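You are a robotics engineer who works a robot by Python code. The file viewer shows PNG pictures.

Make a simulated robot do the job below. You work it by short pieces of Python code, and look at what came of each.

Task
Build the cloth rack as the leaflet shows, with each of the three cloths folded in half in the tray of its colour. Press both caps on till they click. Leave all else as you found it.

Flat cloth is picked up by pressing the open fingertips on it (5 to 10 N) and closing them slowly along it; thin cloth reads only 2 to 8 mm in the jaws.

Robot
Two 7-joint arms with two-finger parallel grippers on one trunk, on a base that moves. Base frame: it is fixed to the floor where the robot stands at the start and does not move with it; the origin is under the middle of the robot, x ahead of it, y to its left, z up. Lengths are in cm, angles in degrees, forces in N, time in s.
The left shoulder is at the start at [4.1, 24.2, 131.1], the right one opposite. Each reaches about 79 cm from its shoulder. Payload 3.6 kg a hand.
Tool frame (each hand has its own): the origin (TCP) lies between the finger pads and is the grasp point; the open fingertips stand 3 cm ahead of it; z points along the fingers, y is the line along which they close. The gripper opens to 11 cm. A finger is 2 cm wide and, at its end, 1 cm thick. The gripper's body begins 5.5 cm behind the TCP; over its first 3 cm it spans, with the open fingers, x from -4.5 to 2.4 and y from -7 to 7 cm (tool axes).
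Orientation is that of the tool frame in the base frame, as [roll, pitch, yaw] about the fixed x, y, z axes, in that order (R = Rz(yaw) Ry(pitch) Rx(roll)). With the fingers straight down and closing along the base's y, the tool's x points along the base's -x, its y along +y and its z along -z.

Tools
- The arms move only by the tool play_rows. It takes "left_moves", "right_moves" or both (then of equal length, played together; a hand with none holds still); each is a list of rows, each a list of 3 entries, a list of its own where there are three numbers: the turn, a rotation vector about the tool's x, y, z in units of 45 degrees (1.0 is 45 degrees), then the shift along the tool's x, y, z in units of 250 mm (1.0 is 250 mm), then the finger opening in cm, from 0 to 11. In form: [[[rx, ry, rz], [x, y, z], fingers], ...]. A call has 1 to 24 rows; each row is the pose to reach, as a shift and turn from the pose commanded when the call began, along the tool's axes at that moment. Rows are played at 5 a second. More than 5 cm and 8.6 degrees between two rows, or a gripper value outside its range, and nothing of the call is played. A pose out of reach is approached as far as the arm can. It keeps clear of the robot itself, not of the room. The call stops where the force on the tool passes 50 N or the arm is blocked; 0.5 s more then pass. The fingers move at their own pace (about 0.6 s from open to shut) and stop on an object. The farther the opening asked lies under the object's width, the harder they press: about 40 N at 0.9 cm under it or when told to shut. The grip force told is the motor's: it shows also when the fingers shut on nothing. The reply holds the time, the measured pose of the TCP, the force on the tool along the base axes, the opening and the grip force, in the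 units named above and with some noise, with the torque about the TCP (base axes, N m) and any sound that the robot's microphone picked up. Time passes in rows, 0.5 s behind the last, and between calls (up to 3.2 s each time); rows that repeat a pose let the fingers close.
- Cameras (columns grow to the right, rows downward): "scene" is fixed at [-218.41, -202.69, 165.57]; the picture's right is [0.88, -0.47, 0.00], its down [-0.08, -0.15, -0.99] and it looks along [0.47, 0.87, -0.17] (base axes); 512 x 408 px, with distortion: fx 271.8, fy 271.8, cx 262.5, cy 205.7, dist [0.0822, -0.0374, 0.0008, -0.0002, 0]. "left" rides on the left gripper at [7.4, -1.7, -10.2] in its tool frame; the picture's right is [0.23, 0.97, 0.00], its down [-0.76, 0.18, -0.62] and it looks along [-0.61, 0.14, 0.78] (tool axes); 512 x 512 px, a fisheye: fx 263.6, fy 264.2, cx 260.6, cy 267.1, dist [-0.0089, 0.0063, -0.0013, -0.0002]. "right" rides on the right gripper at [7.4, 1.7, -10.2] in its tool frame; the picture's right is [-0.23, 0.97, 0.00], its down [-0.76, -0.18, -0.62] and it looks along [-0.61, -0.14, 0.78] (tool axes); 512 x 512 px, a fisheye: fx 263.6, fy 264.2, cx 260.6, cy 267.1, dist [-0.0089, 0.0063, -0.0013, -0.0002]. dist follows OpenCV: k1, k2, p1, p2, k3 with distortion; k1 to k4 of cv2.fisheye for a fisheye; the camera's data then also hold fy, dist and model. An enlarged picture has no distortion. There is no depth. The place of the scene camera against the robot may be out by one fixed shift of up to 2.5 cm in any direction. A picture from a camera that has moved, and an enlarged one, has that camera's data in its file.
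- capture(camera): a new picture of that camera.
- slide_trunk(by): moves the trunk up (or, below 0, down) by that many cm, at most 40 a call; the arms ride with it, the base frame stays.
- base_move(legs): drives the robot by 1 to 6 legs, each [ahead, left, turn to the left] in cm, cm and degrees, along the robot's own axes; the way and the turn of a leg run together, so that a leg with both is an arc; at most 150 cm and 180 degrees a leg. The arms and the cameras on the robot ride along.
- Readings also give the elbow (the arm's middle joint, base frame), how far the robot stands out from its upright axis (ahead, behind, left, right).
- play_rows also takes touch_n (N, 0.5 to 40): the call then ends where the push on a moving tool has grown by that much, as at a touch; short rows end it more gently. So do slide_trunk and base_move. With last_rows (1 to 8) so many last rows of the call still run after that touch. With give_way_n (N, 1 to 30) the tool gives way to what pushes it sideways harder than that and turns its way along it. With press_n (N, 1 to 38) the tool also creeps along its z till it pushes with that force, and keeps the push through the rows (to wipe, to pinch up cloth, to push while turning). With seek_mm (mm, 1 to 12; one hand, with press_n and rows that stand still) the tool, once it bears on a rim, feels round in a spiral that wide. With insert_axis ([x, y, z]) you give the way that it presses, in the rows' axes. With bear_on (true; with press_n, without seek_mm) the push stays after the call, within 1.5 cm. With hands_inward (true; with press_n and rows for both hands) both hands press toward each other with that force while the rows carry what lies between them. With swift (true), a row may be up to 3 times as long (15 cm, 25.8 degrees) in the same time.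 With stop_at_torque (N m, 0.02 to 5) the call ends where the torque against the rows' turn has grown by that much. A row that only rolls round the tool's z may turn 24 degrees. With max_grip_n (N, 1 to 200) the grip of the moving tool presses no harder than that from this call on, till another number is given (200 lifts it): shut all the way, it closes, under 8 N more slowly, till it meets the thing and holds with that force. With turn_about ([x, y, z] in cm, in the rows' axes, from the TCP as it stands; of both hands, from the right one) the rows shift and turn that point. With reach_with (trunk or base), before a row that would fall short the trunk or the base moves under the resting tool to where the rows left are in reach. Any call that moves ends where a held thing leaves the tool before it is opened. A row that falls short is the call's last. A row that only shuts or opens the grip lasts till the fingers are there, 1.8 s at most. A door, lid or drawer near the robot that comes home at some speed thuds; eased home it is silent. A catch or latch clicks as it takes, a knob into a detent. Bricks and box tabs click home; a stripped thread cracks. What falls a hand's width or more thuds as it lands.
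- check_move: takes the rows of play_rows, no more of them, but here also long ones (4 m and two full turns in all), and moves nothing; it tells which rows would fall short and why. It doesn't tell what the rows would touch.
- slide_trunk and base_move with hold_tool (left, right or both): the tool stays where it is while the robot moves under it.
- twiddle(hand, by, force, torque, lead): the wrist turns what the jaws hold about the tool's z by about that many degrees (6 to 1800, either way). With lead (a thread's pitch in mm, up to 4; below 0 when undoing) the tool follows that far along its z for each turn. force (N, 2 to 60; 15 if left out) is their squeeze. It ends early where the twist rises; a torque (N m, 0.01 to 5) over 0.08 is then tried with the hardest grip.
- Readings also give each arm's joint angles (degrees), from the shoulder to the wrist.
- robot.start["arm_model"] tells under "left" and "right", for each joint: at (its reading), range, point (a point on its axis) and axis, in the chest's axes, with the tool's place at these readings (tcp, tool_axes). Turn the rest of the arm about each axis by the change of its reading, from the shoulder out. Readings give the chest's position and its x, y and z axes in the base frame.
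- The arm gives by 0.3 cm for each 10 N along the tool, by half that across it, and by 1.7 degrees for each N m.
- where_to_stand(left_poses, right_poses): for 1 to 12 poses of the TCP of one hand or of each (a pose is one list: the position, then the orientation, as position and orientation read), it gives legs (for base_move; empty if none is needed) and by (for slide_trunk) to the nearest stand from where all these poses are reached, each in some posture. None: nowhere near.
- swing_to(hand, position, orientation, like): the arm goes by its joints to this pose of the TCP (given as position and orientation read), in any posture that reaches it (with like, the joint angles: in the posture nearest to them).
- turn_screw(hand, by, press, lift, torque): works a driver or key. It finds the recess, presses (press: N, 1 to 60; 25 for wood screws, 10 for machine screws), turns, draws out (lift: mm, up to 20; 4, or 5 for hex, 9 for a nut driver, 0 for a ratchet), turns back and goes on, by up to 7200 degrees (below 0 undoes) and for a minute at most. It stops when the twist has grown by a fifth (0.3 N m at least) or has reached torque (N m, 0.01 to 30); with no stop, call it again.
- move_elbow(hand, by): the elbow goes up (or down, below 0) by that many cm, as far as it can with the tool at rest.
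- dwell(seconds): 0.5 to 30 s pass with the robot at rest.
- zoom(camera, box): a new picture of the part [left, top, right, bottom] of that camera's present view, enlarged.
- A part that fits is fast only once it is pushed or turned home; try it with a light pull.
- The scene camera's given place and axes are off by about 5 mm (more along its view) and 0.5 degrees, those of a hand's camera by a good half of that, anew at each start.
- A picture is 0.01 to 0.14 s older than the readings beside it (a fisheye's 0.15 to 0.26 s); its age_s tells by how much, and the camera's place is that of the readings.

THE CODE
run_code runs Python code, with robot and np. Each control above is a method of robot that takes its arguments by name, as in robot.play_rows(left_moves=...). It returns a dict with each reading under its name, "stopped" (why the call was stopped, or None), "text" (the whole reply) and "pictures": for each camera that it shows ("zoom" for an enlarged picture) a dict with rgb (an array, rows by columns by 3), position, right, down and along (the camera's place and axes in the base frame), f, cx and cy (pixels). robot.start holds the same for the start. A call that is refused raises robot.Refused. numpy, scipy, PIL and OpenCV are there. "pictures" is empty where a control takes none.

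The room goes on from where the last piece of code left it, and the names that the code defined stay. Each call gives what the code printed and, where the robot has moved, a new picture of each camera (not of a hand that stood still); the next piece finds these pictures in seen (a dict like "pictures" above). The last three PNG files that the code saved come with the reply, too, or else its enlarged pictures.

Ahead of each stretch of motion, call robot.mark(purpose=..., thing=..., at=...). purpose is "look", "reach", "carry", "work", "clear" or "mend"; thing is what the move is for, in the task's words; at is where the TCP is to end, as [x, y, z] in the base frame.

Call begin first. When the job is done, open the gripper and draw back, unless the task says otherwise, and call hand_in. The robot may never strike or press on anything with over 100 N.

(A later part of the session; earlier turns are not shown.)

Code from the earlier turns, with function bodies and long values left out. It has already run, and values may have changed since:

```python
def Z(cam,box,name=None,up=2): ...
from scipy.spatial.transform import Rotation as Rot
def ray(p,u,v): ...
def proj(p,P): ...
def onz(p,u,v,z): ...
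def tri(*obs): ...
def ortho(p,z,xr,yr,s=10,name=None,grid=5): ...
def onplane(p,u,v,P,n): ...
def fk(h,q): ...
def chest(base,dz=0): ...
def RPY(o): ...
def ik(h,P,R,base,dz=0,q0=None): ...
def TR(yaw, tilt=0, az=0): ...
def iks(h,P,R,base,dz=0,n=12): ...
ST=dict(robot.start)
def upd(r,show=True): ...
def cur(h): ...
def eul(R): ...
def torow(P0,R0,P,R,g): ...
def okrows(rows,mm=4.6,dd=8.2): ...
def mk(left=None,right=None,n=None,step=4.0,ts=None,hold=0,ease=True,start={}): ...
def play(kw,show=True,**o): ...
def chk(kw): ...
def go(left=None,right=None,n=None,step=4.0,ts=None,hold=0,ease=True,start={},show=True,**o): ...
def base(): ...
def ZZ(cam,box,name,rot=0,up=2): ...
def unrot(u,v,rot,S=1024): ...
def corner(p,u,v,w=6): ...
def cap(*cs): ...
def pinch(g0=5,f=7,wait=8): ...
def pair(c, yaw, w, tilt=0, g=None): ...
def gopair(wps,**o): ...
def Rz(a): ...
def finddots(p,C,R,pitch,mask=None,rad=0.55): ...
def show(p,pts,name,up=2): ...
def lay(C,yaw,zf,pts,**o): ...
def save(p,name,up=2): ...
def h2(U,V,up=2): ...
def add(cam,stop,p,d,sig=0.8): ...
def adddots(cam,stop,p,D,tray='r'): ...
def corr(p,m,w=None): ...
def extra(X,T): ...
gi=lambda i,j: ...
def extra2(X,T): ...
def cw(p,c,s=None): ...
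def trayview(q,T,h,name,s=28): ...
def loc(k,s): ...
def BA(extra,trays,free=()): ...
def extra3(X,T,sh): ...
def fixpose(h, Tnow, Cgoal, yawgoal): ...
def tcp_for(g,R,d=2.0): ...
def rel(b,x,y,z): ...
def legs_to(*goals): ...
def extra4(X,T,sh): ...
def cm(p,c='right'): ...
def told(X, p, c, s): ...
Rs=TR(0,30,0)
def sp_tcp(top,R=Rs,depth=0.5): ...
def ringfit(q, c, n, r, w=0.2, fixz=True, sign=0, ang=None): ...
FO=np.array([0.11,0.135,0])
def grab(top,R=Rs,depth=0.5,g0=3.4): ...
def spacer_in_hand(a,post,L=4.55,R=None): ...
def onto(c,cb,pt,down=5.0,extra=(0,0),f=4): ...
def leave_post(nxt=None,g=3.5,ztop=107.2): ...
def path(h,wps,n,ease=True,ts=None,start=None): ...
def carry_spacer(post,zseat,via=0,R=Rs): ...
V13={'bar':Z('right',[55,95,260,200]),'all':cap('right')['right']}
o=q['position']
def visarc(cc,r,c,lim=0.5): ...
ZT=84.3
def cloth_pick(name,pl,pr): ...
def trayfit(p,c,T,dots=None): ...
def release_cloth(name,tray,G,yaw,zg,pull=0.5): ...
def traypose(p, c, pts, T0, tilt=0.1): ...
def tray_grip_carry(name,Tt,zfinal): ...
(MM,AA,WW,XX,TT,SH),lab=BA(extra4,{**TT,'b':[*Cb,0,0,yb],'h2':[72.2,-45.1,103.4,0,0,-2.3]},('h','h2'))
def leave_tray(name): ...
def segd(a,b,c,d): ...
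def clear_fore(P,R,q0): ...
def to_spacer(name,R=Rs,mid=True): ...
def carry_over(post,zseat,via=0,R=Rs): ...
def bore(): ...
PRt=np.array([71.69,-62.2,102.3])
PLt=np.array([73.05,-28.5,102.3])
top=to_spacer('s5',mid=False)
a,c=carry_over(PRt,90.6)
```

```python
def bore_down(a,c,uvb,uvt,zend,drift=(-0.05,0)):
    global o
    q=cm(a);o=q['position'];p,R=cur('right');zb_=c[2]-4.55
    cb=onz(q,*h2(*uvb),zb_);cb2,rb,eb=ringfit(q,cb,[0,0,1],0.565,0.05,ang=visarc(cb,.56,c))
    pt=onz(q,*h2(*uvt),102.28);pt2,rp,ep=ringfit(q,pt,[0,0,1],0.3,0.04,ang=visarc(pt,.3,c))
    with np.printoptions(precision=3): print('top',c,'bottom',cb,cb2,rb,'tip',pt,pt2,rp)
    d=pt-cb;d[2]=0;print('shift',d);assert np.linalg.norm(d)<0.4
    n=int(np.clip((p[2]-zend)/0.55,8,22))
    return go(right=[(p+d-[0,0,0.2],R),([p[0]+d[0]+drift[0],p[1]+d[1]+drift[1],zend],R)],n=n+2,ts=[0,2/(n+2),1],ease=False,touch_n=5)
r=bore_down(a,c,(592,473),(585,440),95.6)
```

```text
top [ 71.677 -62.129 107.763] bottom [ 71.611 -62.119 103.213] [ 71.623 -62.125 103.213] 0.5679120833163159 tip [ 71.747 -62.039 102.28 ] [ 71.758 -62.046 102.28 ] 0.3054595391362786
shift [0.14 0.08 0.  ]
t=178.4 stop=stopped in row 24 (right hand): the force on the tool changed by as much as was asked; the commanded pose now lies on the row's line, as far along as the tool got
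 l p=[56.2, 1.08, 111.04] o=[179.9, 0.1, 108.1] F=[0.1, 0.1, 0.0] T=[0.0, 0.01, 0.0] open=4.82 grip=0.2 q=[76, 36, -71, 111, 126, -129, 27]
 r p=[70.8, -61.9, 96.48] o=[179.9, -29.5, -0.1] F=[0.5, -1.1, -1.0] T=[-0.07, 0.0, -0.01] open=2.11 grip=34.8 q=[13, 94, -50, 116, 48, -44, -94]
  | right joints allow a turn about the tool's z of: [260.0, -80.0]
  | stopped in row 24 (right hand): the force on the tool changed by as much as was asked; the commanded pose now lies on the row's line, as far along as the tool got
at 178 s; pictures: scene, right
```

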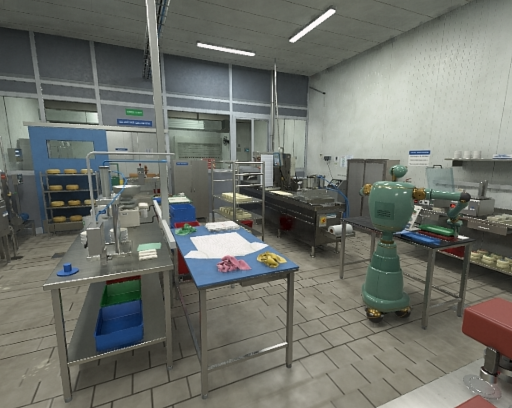

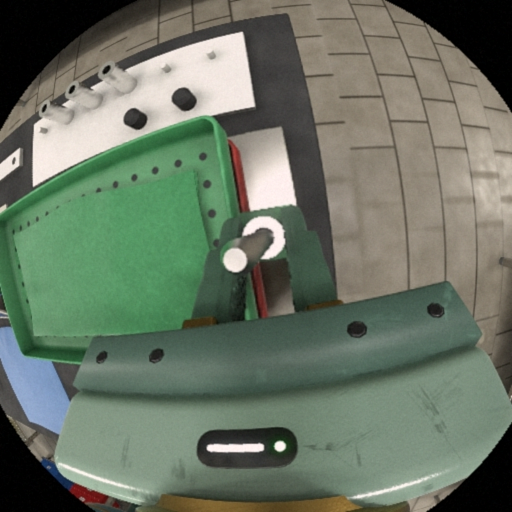

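```python
leave_post()
top=to_spacer('s2')
r=grab(top)
a,c=carry_over(PLt,90.6,via=-2.5);print(ST['right_elbow'])
```

```text
check: every row is in reach
[ 92.49 -39.89  89.83] [ 92.58 -39.94  89.83] 0.5603227177774815 0.0021466531018969337
t=186.0 stop=None
 l p=[56.21, 1.1, 111.01] o=[-180.0, 0.1, 108.1] F=[0.0, 0.1, -0.1] T=[-0.01, -0.01, -0.01] open=4.82 grip=0.1 q=[76, 36, -71, 111, 126, -129, 27]
 r p=[91.49, -39.84, 90.95] o=[179.9, -30.1, 0.1] F=[0.3, 0.4, -0.2] T=[-0.06, 0.04, -0.02] open=2.11 grip=35.8 q=[47, 29, -43, 59, 48, -71, -121]
  | right joints allow a turn about the tool's z of: [360.0, -60.0]
check: every row is in reach
t=189.9 stop=None
 l p=[56.19, 1.1, 111.02] o=[179.9, 0.1, 108.1] F=[0.2, 0.1, -0.1] T=[-0.01, 0.02, 0.0] open=4.82 grip=0.1 q=[76, 36, -71, 111, 127, -129, 28]
 r p=[71.92, -28.38, 108.74] o=[-179.9, -29.5, 0.0] F=[0.2, 0.4, -1.4] T=[-0.05, 0.01, -0.03] open=2.11 grip=35.6 q=[51, 32, -50, 118, 88, -144, -50]
  | right joints allow a turn about the tool's z of: [220.0, -120.0]
top [ 72.99 -28.51 107.65] 0.5642333010028773 0.0020036128339457338
[57.9, -54.5, 113.6]
at 190 s; pictures: scene, right, z0.png, z1.png
```

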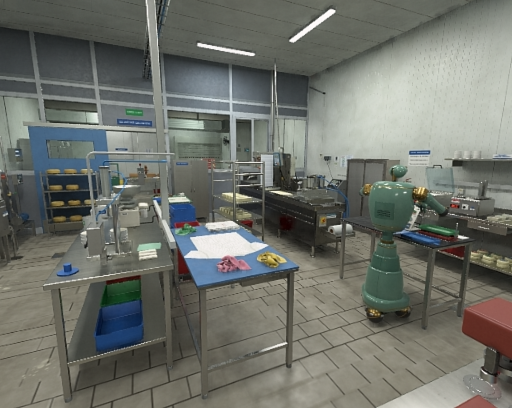

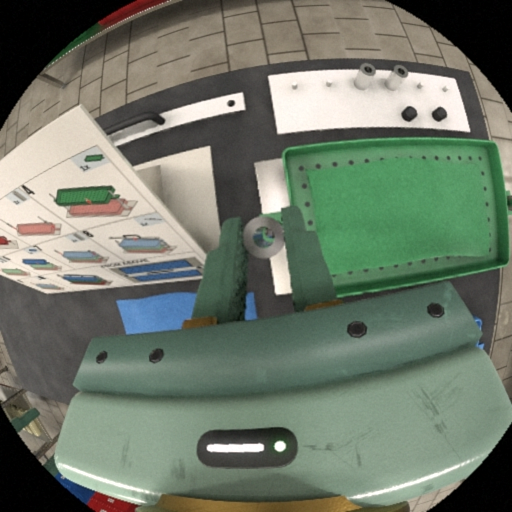

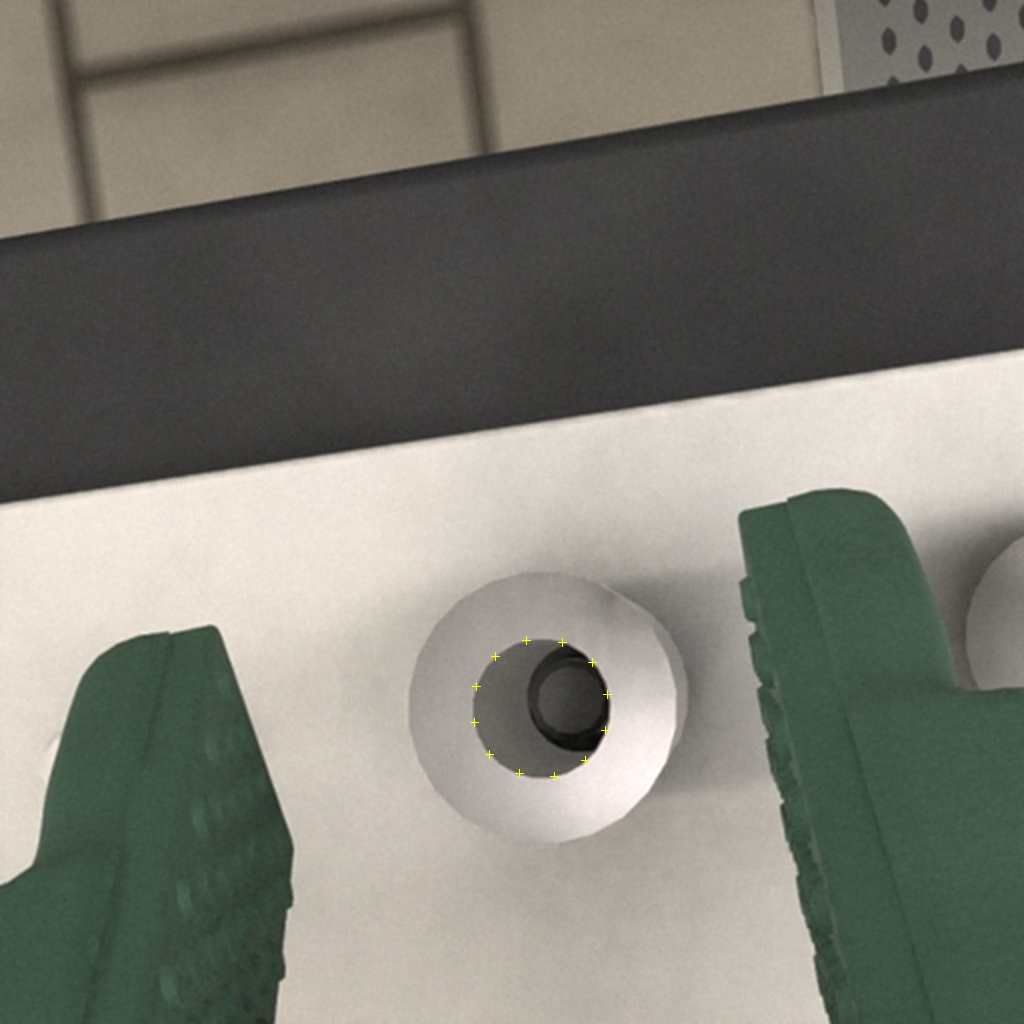

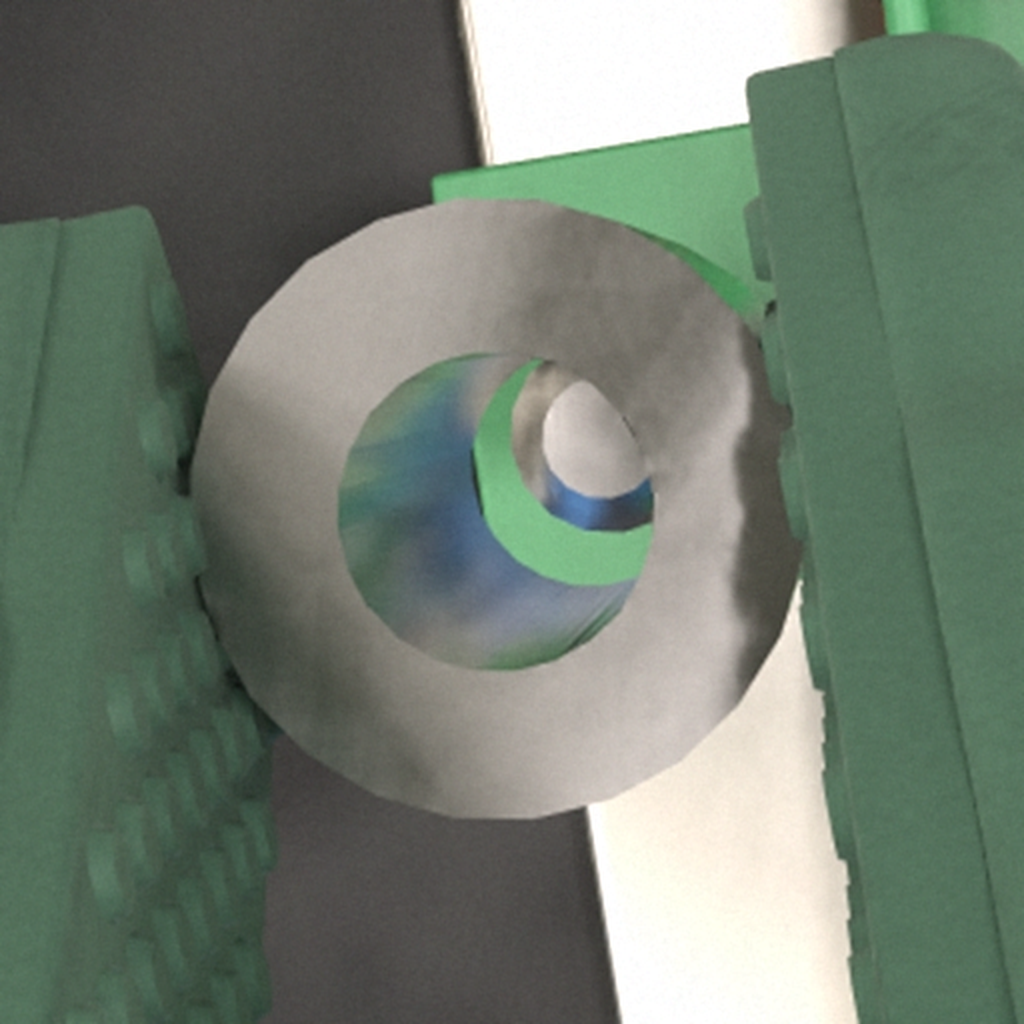

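```python
r=bore_down(a,c,(590,469),(604,438),95.6);print(ST['right_elbow'])
```

```text
top [ 72.992 -28.514 107.648] bottom [ 72.955 -28.509 103.098] [ 72.973 -28.528 103.098] 0.5716830831574726 tip [ 73.068 -28.54  102.28 ] [ 73.074 -28.532 102.28 ] 0.2966171081400959
shift [ 0.11 -0.03  0.  ]
t=196.8 stop=stopped in row 24 (right hand): the force on the tool changed by as much as was asked; the commanded pose now lies on the row's line, as far along as the tool got
 l p=[56.18, 1.09, 111.01] o=[179.9, 0.1, 108.1] F=[0.2, -0.1, -0.3] T=[0.01, 0.02, -0.01] open=4.82 grip=0.1 q=[76, 36, -71, 111, 127, -129, 28]
 r p=[72.03, -28.39, 96.17] o=[180.0, -29.6, 0.0] F=[1.2, -0.4, -0.8] T=[-0.09, -0.06, -0.03] open=2.11 grip=35.7 q=[39, 32, -56, 108, 56, -113, -69]
  | right joints allow a turn about the tool's z of: [170.0, -120.0]
  | stopped in row 24 (right hand): the force on the tool changed by as much as was asked; the commanded pose now lies on the row's line, as far along as the tool got
[54.0, -55.91, 109.41]
at 197 s; pictures: scene, right
```

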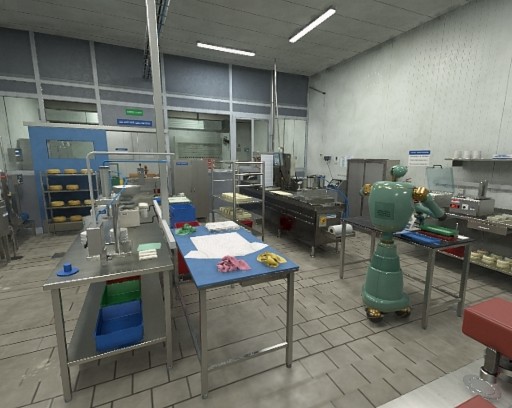

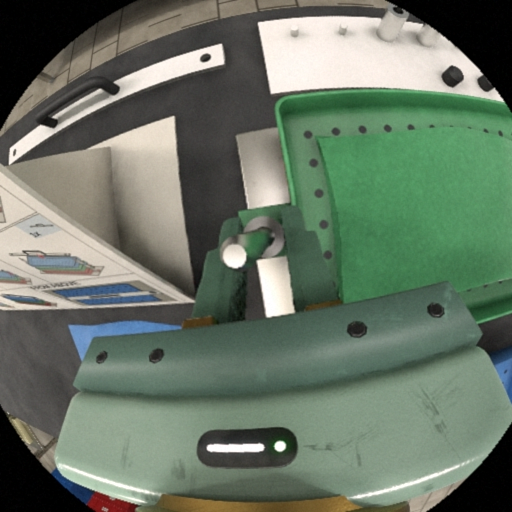

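```python
ql=ST['left_joint angles'];qr=[60,25,-65,100,100,-120,20]
for b in([7,-26,0],[6,-28,4],[6,-24,-5]):
    print(b)
    for c,y,t in(([52.75,-9.5,87.3],-4.8,0),([52.75,-9.5,103],-4.8,0),([56.5,-44.5,102],-4.2,0),([40,-43.3,88.7],-4.2,25)):
        l,rr=pair(c,y,20.3,t)
        print(ik('left',l[0],l[1],b,0,ql),ik('right',rr[0],rr[1],b,0,qr))
```

```text
[7, -26, 0]
(array([ 53.,  41., -73.,  81.,  88., -89., -29.]), 0.0, array([ 31.,  16., 115.])) (array([ 56.,  -9., -77.,  50.,  79., -96.,   2.]), 0.0, array([ 35., -42., 113.]))
(array([  61.,   47.,  -62.,   98.,  109., -119.,  -10.]), 0.0, array([ 31.,  19., 120.])) (array([  68.,   -4.,  -71.,   72.,  102., -124.,   27.]), 0.0, array([ 39., -45., 119.]))
(array([  76.,  -13.,  -78.,   47.,  102., -108.,   -2.]), 0.0, array([ 40., -12., 123.])) (array([  57.,   44.,  -55.,   91.,  106., -121.,   -6.]), 0.0, array([ 32., -70., 118.]))
(array([  54.,    1., -101.,   94.,   58., -104.,   40.]), 0.0, array([ 35.,  -4., 111.])) (array([ 33.,  63., -79., 126.,  38., -78.,  14.]), 0.0, array([ 20., -77., 117.]))
[6, -28, 4]
(array([ 56.,  35., -74.,  72.,  89., -89., -36.]), 0.0, array([ 29.,  13., 115.])) (array([ 57.,  -9., -76.,  47.,  79., -95.,   3.]), 0.0, array([ 36., -43., 114.]))
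(array([  63.,   41.,  -62.,   90.,  108., -120.,  -16.]), 0.0, array([ 29.,  16., 120.])) (array([  68.,   -3.,  -70.,   70.,  102., -123.,   28.]), 0.0, array([ 40., -46., 119.]))
(array([  77.,  -18.,  -80.,   38.,  102., -105.,  -10.]), 0.0, array([ 37., -14., 124.])) (array([  56.,   47.,  -55.,   94.,  107., -120.,   -3.]), 0.0, array([ 33., -72., 119.]))
(array([  55.,    1., -101.,   93.,   57., -101.,   34.]), 0.0, array([ 33.,  -4., 111.])) (array([ 32.,  63., -79., 127.,  37., -81.,  20.]), 0.0, array([ 22., -78., 117.]))
[6, -24, -5]
(array([ 51.,  45., -72.,  84.,  88., -88., -25.]), 0.0, array([ 32.,  18., 115.])) (array([ 58., -15., -78.,  41.,  79., -92.,  -6.]), 0.0, array([ 33., -40., 114.]))
(array([  60.,   51.,  -62.,  101.,  110., -117.,   -6.]), 0.0, array([ 33.,  21., 120.])) (array([  68.,   -8.,  -70.,   66.,  100., -123.,   20.]), 0.0, array([ 36., -44., 119.]))
(array([  76.,  -10.,  -78.,   46.,  102., -108.,   -0.]), 0.0, array([ 40., -11., 123.])) (array([  61.,   36.,  -56.,   81.,  104., -122.,  -13.]), 0.0, array([ 30., -67., 118.]))
(array([  55.,    2.,  -99.,   92.,   59., -105.,   42.]), 0.0, array([ 36.,  -4., 111.])) (array([ 35.,  60., -76., 121.,  42., -75.,   4.]), 0.0, array([ 16., -75., 116.]))
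at 197 s; pictures: none, as the robot has not moved
```

```python
leave_post()
b=base()
robot.mark(purpose='reach',thing='blue cloth',at=[51.9,-19.6,87.3])
kw=mk(right=[(rel(b,43,2,109),TR(-94+b[2]),5)],left=[(rel(b,44.5,26,109),TR(86+b[2]),5)],step=3.5);print(len(kw['right_moves']));chk(kw)
r=play(kw)
r=upd(robot.base_move(legs=legs_to([7.5,-26,0])));print(base())
```

```text
13
check: every row is in reach
t=201.8 stop=None
 l p=[54.92, 12.98, 109.07] o=[179.9, 0.0, 104.5] F=[0.1, -0.2, 0.1] T=[0.02, 0.0, 0.0] open=4.82 grip=0.1 q=[68, 50, -61, 107, 122, -128, 3]
 r p=[61.1, -10.31, 109.06] o=[-179.9, 0.1, -75.2] F=[0.3, 0.2, -0.3] T=[-0.03, 0.05, 0.01] open=4.82 grip=0.1 q=[78, 7, -76, 89, 119, -126, 37]
  | left joints allow a turn about the tool's z of: [190.0, -180.0]
  | right joints allow a turn about the tool's z of: [190.0, -230.0]
t=203.8 stop=None
 l p=[52.17, 0.51, 109.0] o=[179.9, 0.0, 86.3] F=[0.3, -0.2, -0.4] T=[0.03, 0.03, 0.0] open=4.82 grip=0.2 q=[67, 50, -61, 107, 122, -128, 3]
 r p=[50.83, -23.54, 109.03] o=[-179.9, 0.1, -93.4] F=[0.4, 0.4, -0.2] T=[-0.05, 0.06, -0.01] open=4.82 grip=0.0 q=[78, 7, -76, 89, 119, -126, 37]
[  8.03 -25.8    0.4 ]
at 204 s; pictures: scene, right, left
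```

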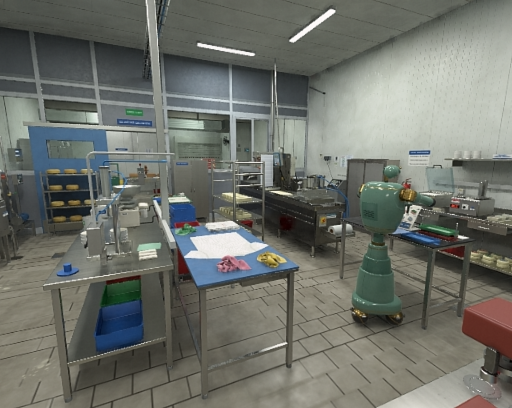

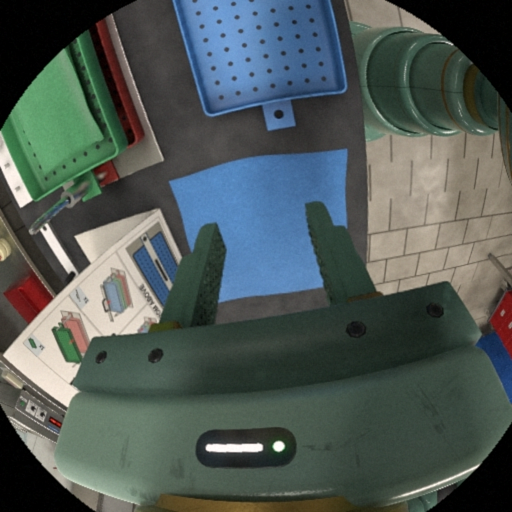

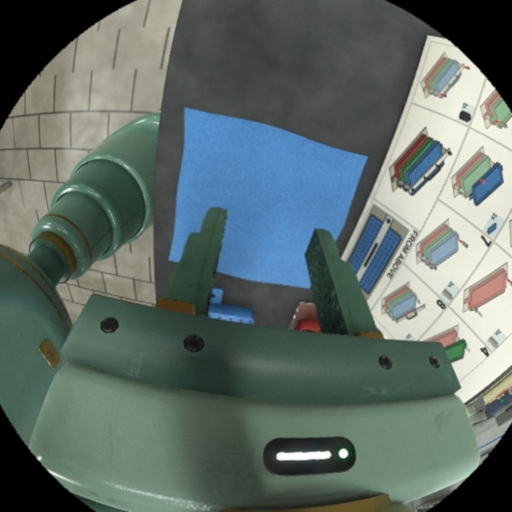

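```python
P18=cap()
for h,pts in(('left',((184,107),(367,157),(168,261))),('right',((347,149),(169,181)))):
    for uv in pts: print(h,onz(cw(P18[h],h),*uv,ZT))
ortho(cw(P18['left'],'left'),ZT,(36,72),(-30,10),24,'o1.png',grid=2);
q=cw(P18['right'],'right');print('leaflet top right',tri((q,4,355),(cw(V13['all'],'right'),84,149)))
```

```text
left [41.33  4.86 84.3 ]
left [66.49  2.21 84.3 ]
left [ 39.01 -20.27  84.3 ]
right [ 39.36 -20.04  84.3 ]
right [ 64.45 -22.63  84.3 ]
leaflet top right (array([ 82.41, -20.25, 110.77]), [0.14, 0.14])
at 204 s; pictures: o1.png
```

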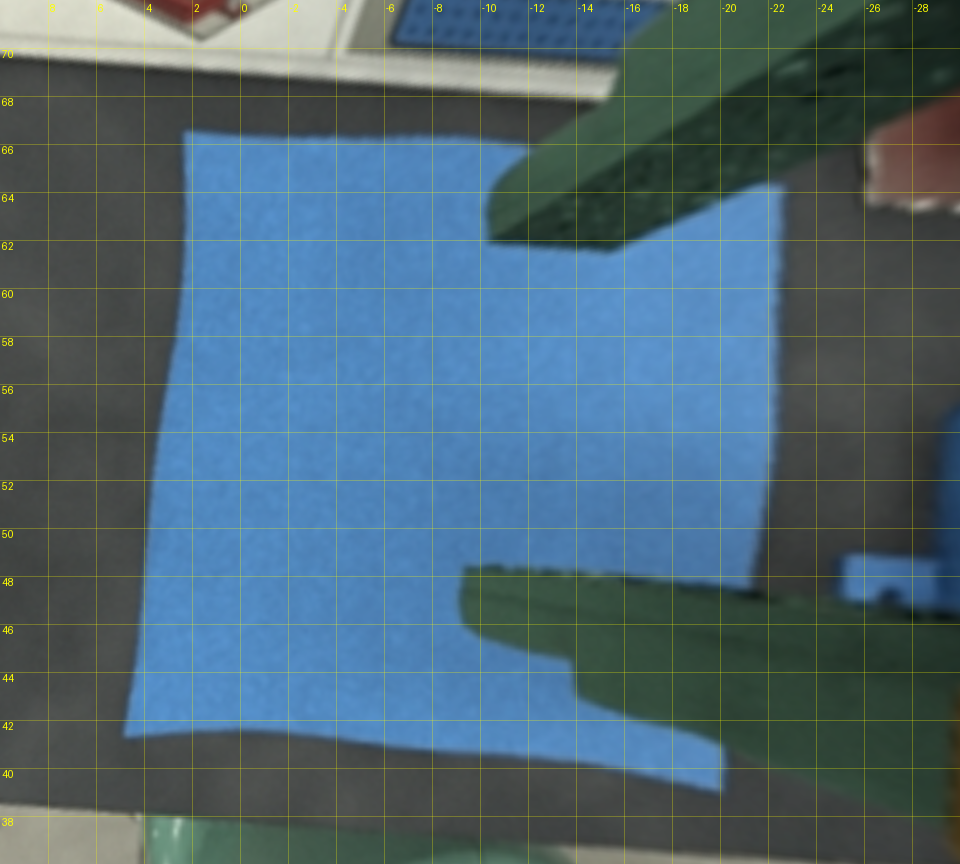

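```python
cb_,yc,WID=cloth_pick('blue cloth',[53.7,0.85],[52.0,-19.55]);print(cb_,yc,WID)
```

```text
t=210.2 stop=stopped in row 14 (right hand): the held thing left the tool; the commanded pose is now the measured one
 l p=[53.73, 0.79, 87.34] o=[179.7, -0.1, 85.3] F=[0.2, -0.7, 1.5] T=[-0.01, 0.0, -0.01] open=0.99 grip=0.1 q=[42, 38, -57, 84, 83, -99, -28]
 r p=[51.86, -19.42, 87.18] o=[-179.9, 0.0, -94.7] F=[0.4, 1.1, 0.9] T=[0.02, 0.05, -0.01] open=0.92 grip=0.2 q=[56, -7, -79, 55, 80, -96, 6]
  | left joints allow a turn about the tool's z of: [140.0, -200.0]
  | right joints allow a turn about the tool's z of: [170.0, -170.0]
  | stopped in row 14 (right hand): the held thing left the tool; the commanded pose is now the measured one
[52.85 -9.35] -4.763641690726185 20.470710783946902
at 210 s; pictures: scene, right, left
```

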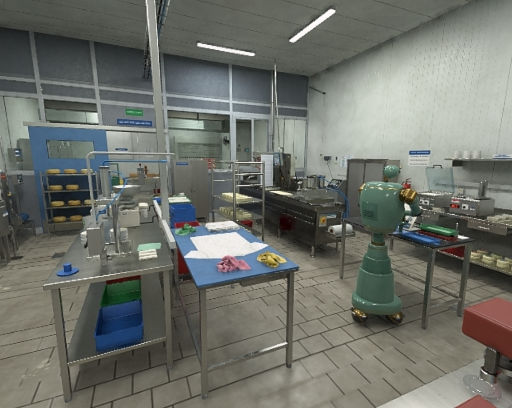

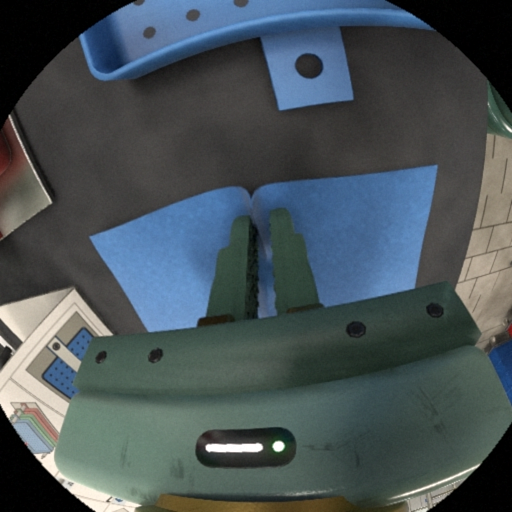

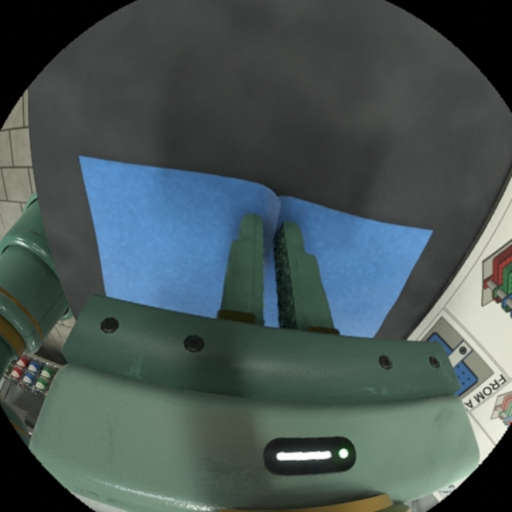

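```python
rows=[[[0,0,0],[0,0,0],0.5],[[0,0,0],[0,0,0],0],[[0,0,0],[0,0,0],0]]
r=play(dict(left_moves=rows,right_moves=rows))
```

```text
t=211.5 stop=None
 l p=[53.78, 0.79, 87.34] o=[179.8, 0.0, 85.3] F=[-0.7, -0.5, 1.3] T=[-0.02, -0.01, 0.02] open=0.24 grip=40.1 q=[42, 38, -57, 84, 83, -99, -28]
 r p=[51.89, -19.45, 87.21] o=[-179.9, 0.1, -94.7] F=[0.8, 1.2, 1.2] T=[-0.03, 0.0, 0.0] open=0.24 grip=40.0 q=[56, -7, -79, 55, 80, -96, 6]
  | left joints allow a turn about the tool's z of: [140.0, -200.0]
  | right joints allow a turn about the tool's z of: [170.0, -170.0]
at 212 s; pictures: scene, right, left
```

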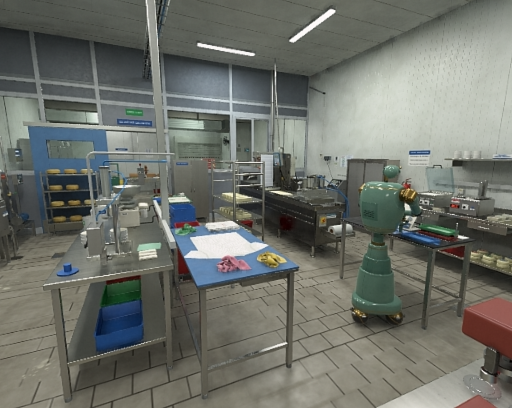

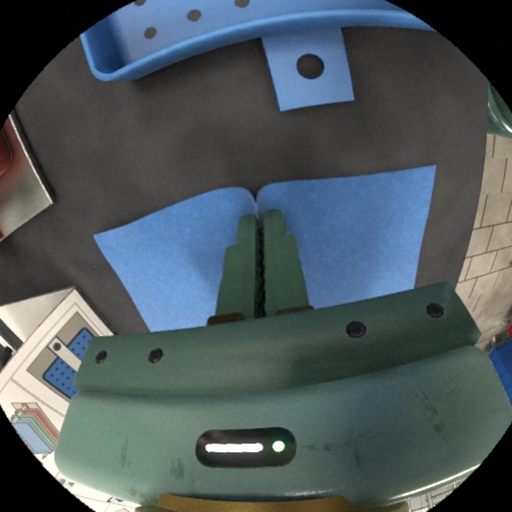

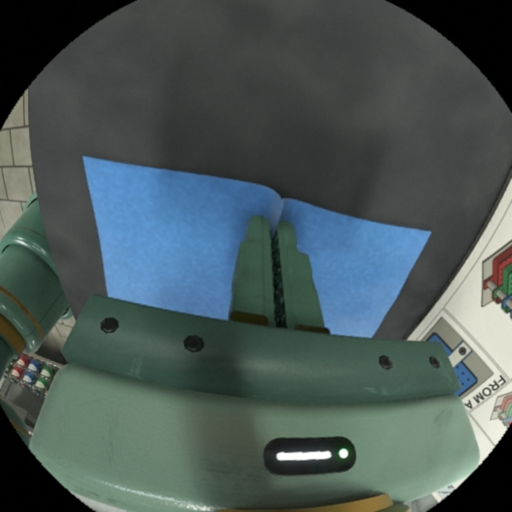

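```python
robot.mark(purpose='carry',thing='blue cloth',at=[40.8,-33.2,88.8])
YT=-4.2;CT=[46.1,-43.75]
ps=[pair(*w) for w in [([*cb_,92],yc,WID),([cb_[0],cb_[1]-0.5,100],yc,WID),([54,-18,105],YT,WID),([55.8,-42,104.5],YT,WID)]]
kw=mk(left=[p[0] for p in ps],right=[p[1] for p in ps],n=22,hold=1);chk(kw)
r=play(kw)
V19={'Zl':Z('left',[110,105,280,330]),'Zr':Z('right',[225,10,415,295])}
for k,c in(('Zl','left'),('Zr','right')):
    x,n,e,D=trayfit(V19[k],c,TT['b']);print(c,x,n,e)
a3=ZZ('scene',[405,215,470,250],'z3.png')
```

```text
check: every row is in reach
t=216.3 stop=None
 l p=[56.49, -31.85, 104.56] o=[-180.0, 0.3, 85.8] F=[-0.2, -2.2, -0.2] T=[-0.08, -0.03, 0.0] open=0.24 grip=40.3 q=[72, -6, -71, 63, 103, -121, 10]
 r p=[55.03, -52.21, 104.38] o=[179.9, 0.1, -94.3] F=[0.4, 2.6, -0.3] T=[0.03, 0.05, 0.0] open=0.24 grip=40.1 q=[62, 46, -61, 99, 112, -122, 2]
  | left joints allow a turn about the tool's z of: [180.0, -170.0]
  | right joints allow a turn about the tool's z of: [180.0, -190.0]
left [ 45.86 -43.72  84.76  -4.14] 96 0.13
right [ 45.73 -43.78  84.68  -4.18] 96 0.07
at 217 s; pictures: scene, right, left, z3.png
```

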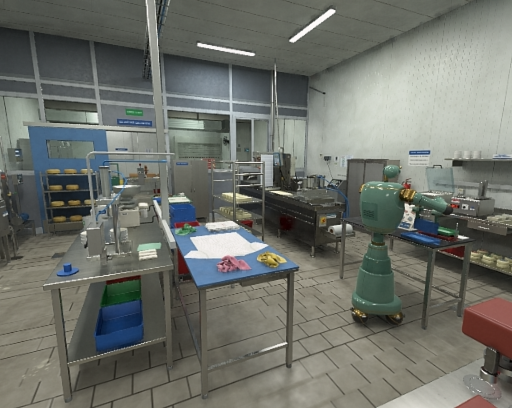

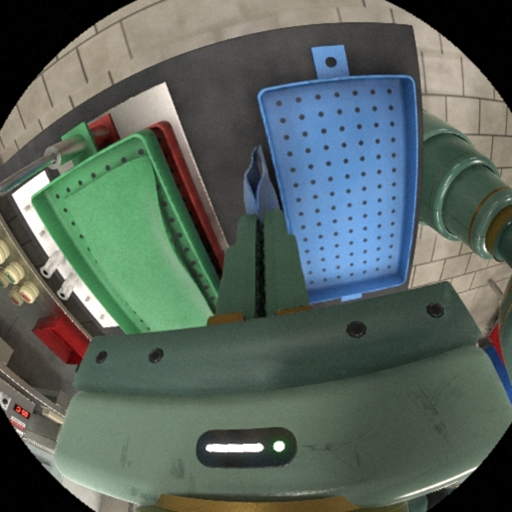

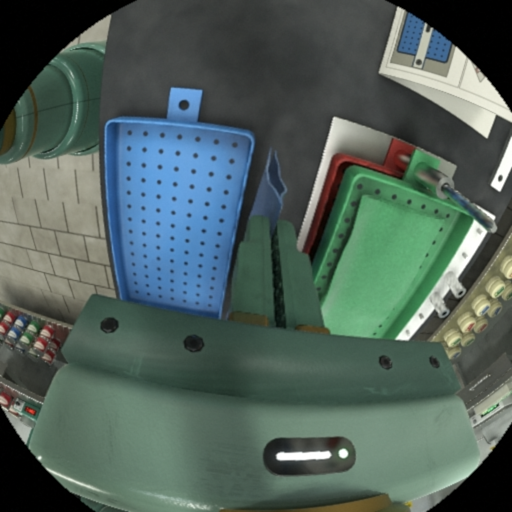

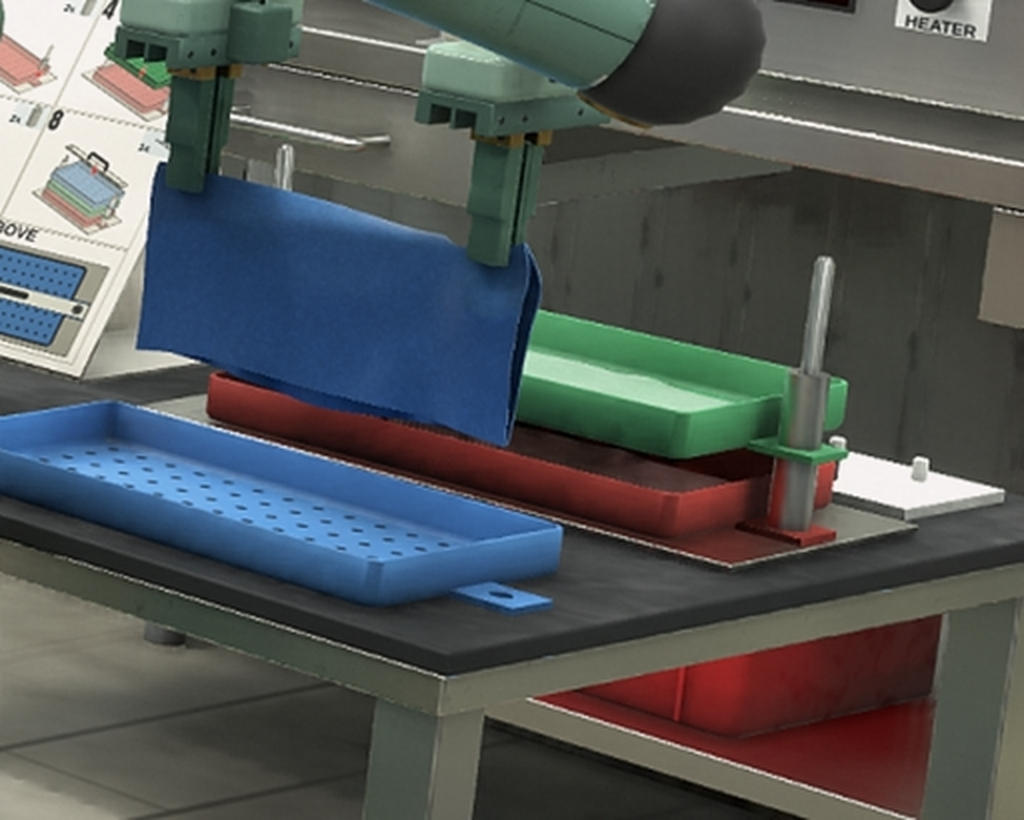

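```python
V19['l_rack']=Z('left',[315,110,505,300]);V19['r_rack']=Z('right',[0,70,230,300])
CT=[46.1,-43.85]
wps=[]
for s,h,t in [(10.9,14.8,0),(10.4,13.0,0),(7.0,11.5,3),(3.3,9.1,8),(-0.7,5.6,15),(-3.2,3.0,21),(-4.75,1.2,25)]:
    tip=np.array([CT[0],CT[1],84.85+h])+Rz(YT)@np.array([s,0,0]);wps.append(pair(tip-3*TR(0,t,YT)[:,2],YT,WID,t))
kw=mk(left=[p[0] for p in wps],right=[p[1] for p in wps],n=23,hold=1);ck=robot.check_move(**kw)['text'];print(ck)
if 'every row is in reach' in ck:
    r=play(kw)
    a1=ZZ('left',[180,80,440,340],'z1.png')
    a2=ZZ('right',[95,80,355,340],'z2.png')
```

```text
every row is in reach
t=222.0 stop=None
 l p=[40.81, -33.09, 88.7] o=[154.9, -0.2, 85.6] F=[-0.2, -1.2, -0.2] T=[-0.05, 0.01, -0.02] open=0.22 grip=39.8 q=[49, 1, -97, 95, 55, -108, 38]
 r p=[39.3, -53.67, 88.83] o=[-155.1, -0.2, -94.0] F=[0.3, 1.5, -0.2] T=[0.02, 0.06, 0.01] open=0.24 grip=40.3 q=[18, 63, -63, 128, 37, -80, 9]
  | left joints allow a turn about the tool's z of: [230.0, -130.0]
  | right joints allow a turn about the tool's z of: [230.0, -220.0]
at 222 s; pictures: scene, right, left, z1.png, z2.png
```

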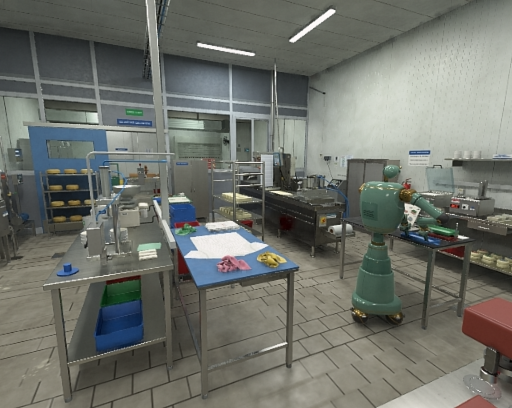

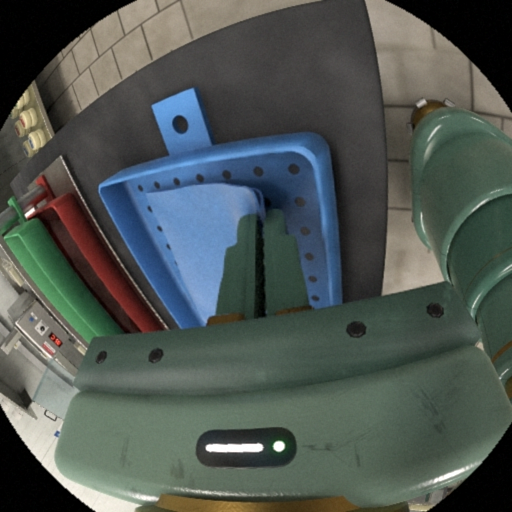

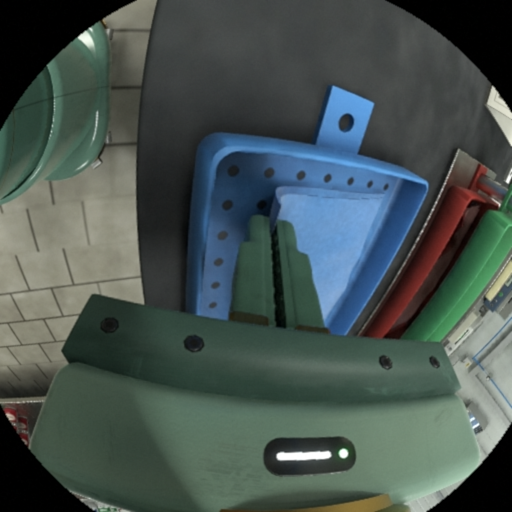

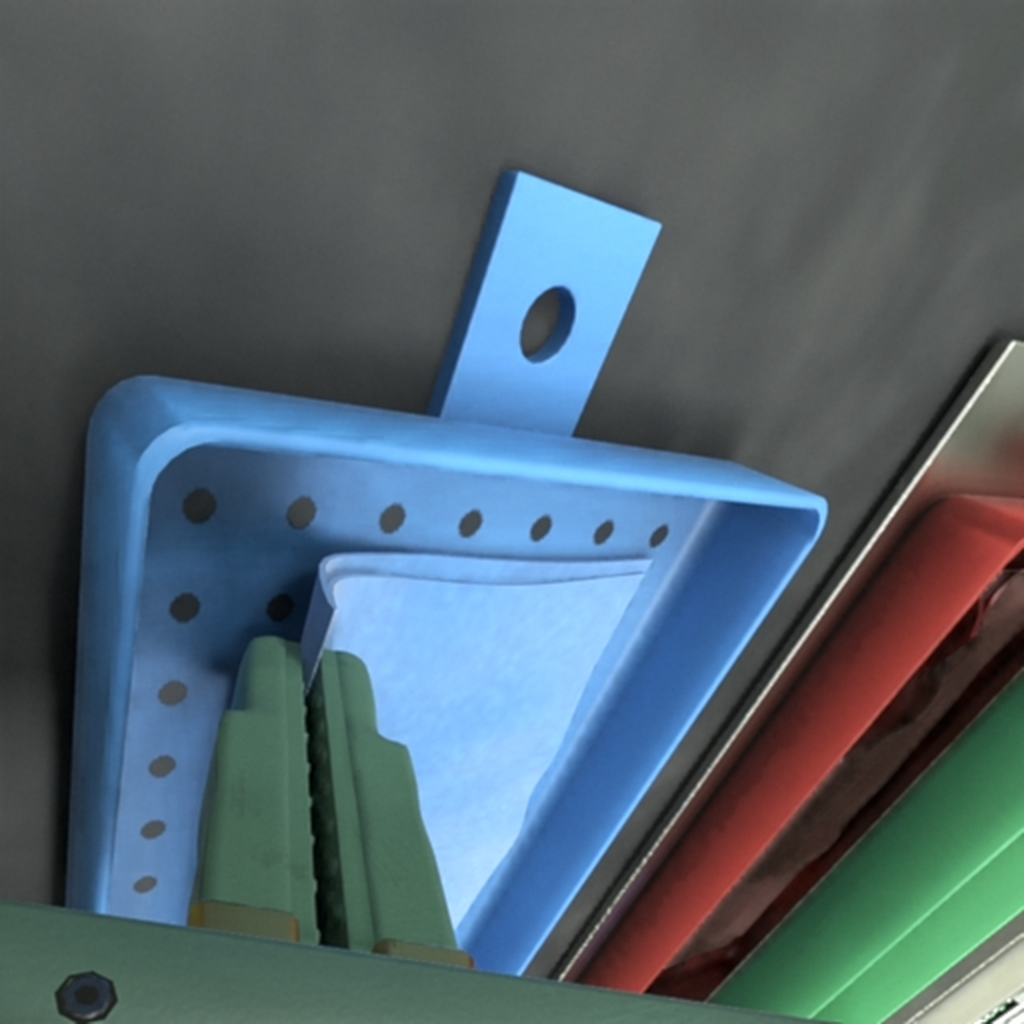

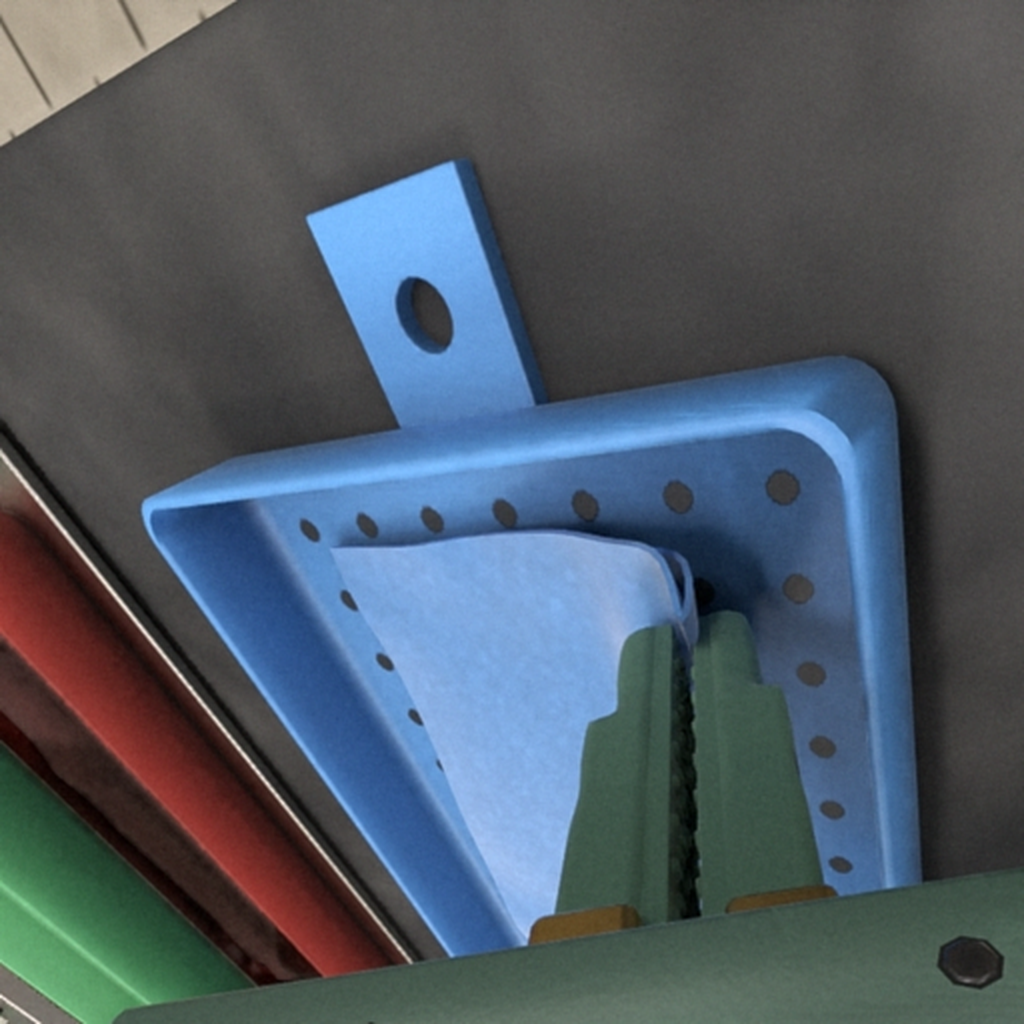

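```python
Tb=np.array([45.8,-43.72,84.71,0,0,-4.18])
G=Tb[:3]+Rz(Tb[5])@np.array([-8.18,-4.8,3.59]);print(G)
r=release_cloth('blue cloth','blue tray',G,Tb[5],G[2],pull=0.35)
V20={'Zl':ZZ('left',[105,150,255,300],'z1.png'),'Zr':ZZ('right',[40,30,320,330],'z2.png'),'l_post':ZZ('left',[290,190,450,350],'z3.png')}
```

```text
[ 37.29 -47.91  88.3 ]
t=226.7 stop=None
 l p=[55.95, -19.54, 110.06] o=[-179.7, -0.2, 88.0] F=[-0.3, -0.1, 0.0] T=[0.0, -0.05, 0.0] open=2.49 grip=0.1 q=[72, 15, -63, 87, 121, -140, 25]
 r p=[37.28, -47.88, 92.84] o=[-179.6, 0.1, -94.0] F=[0.2, 0.2, -0.2] T=[-0.02, 0.03, 0.0] open=2.51 grip=0.1 q=[33, 53, -63, 128, 84, -110, 16]
  | left joints allow a turn about the tool's z of: [210.0, -200.0]
  | right joints allow a turn about the tool's z of: [150.0, -190.0]
at 227 s; pictures: scene, right, left, z1.png, z2.png, z3.png
```

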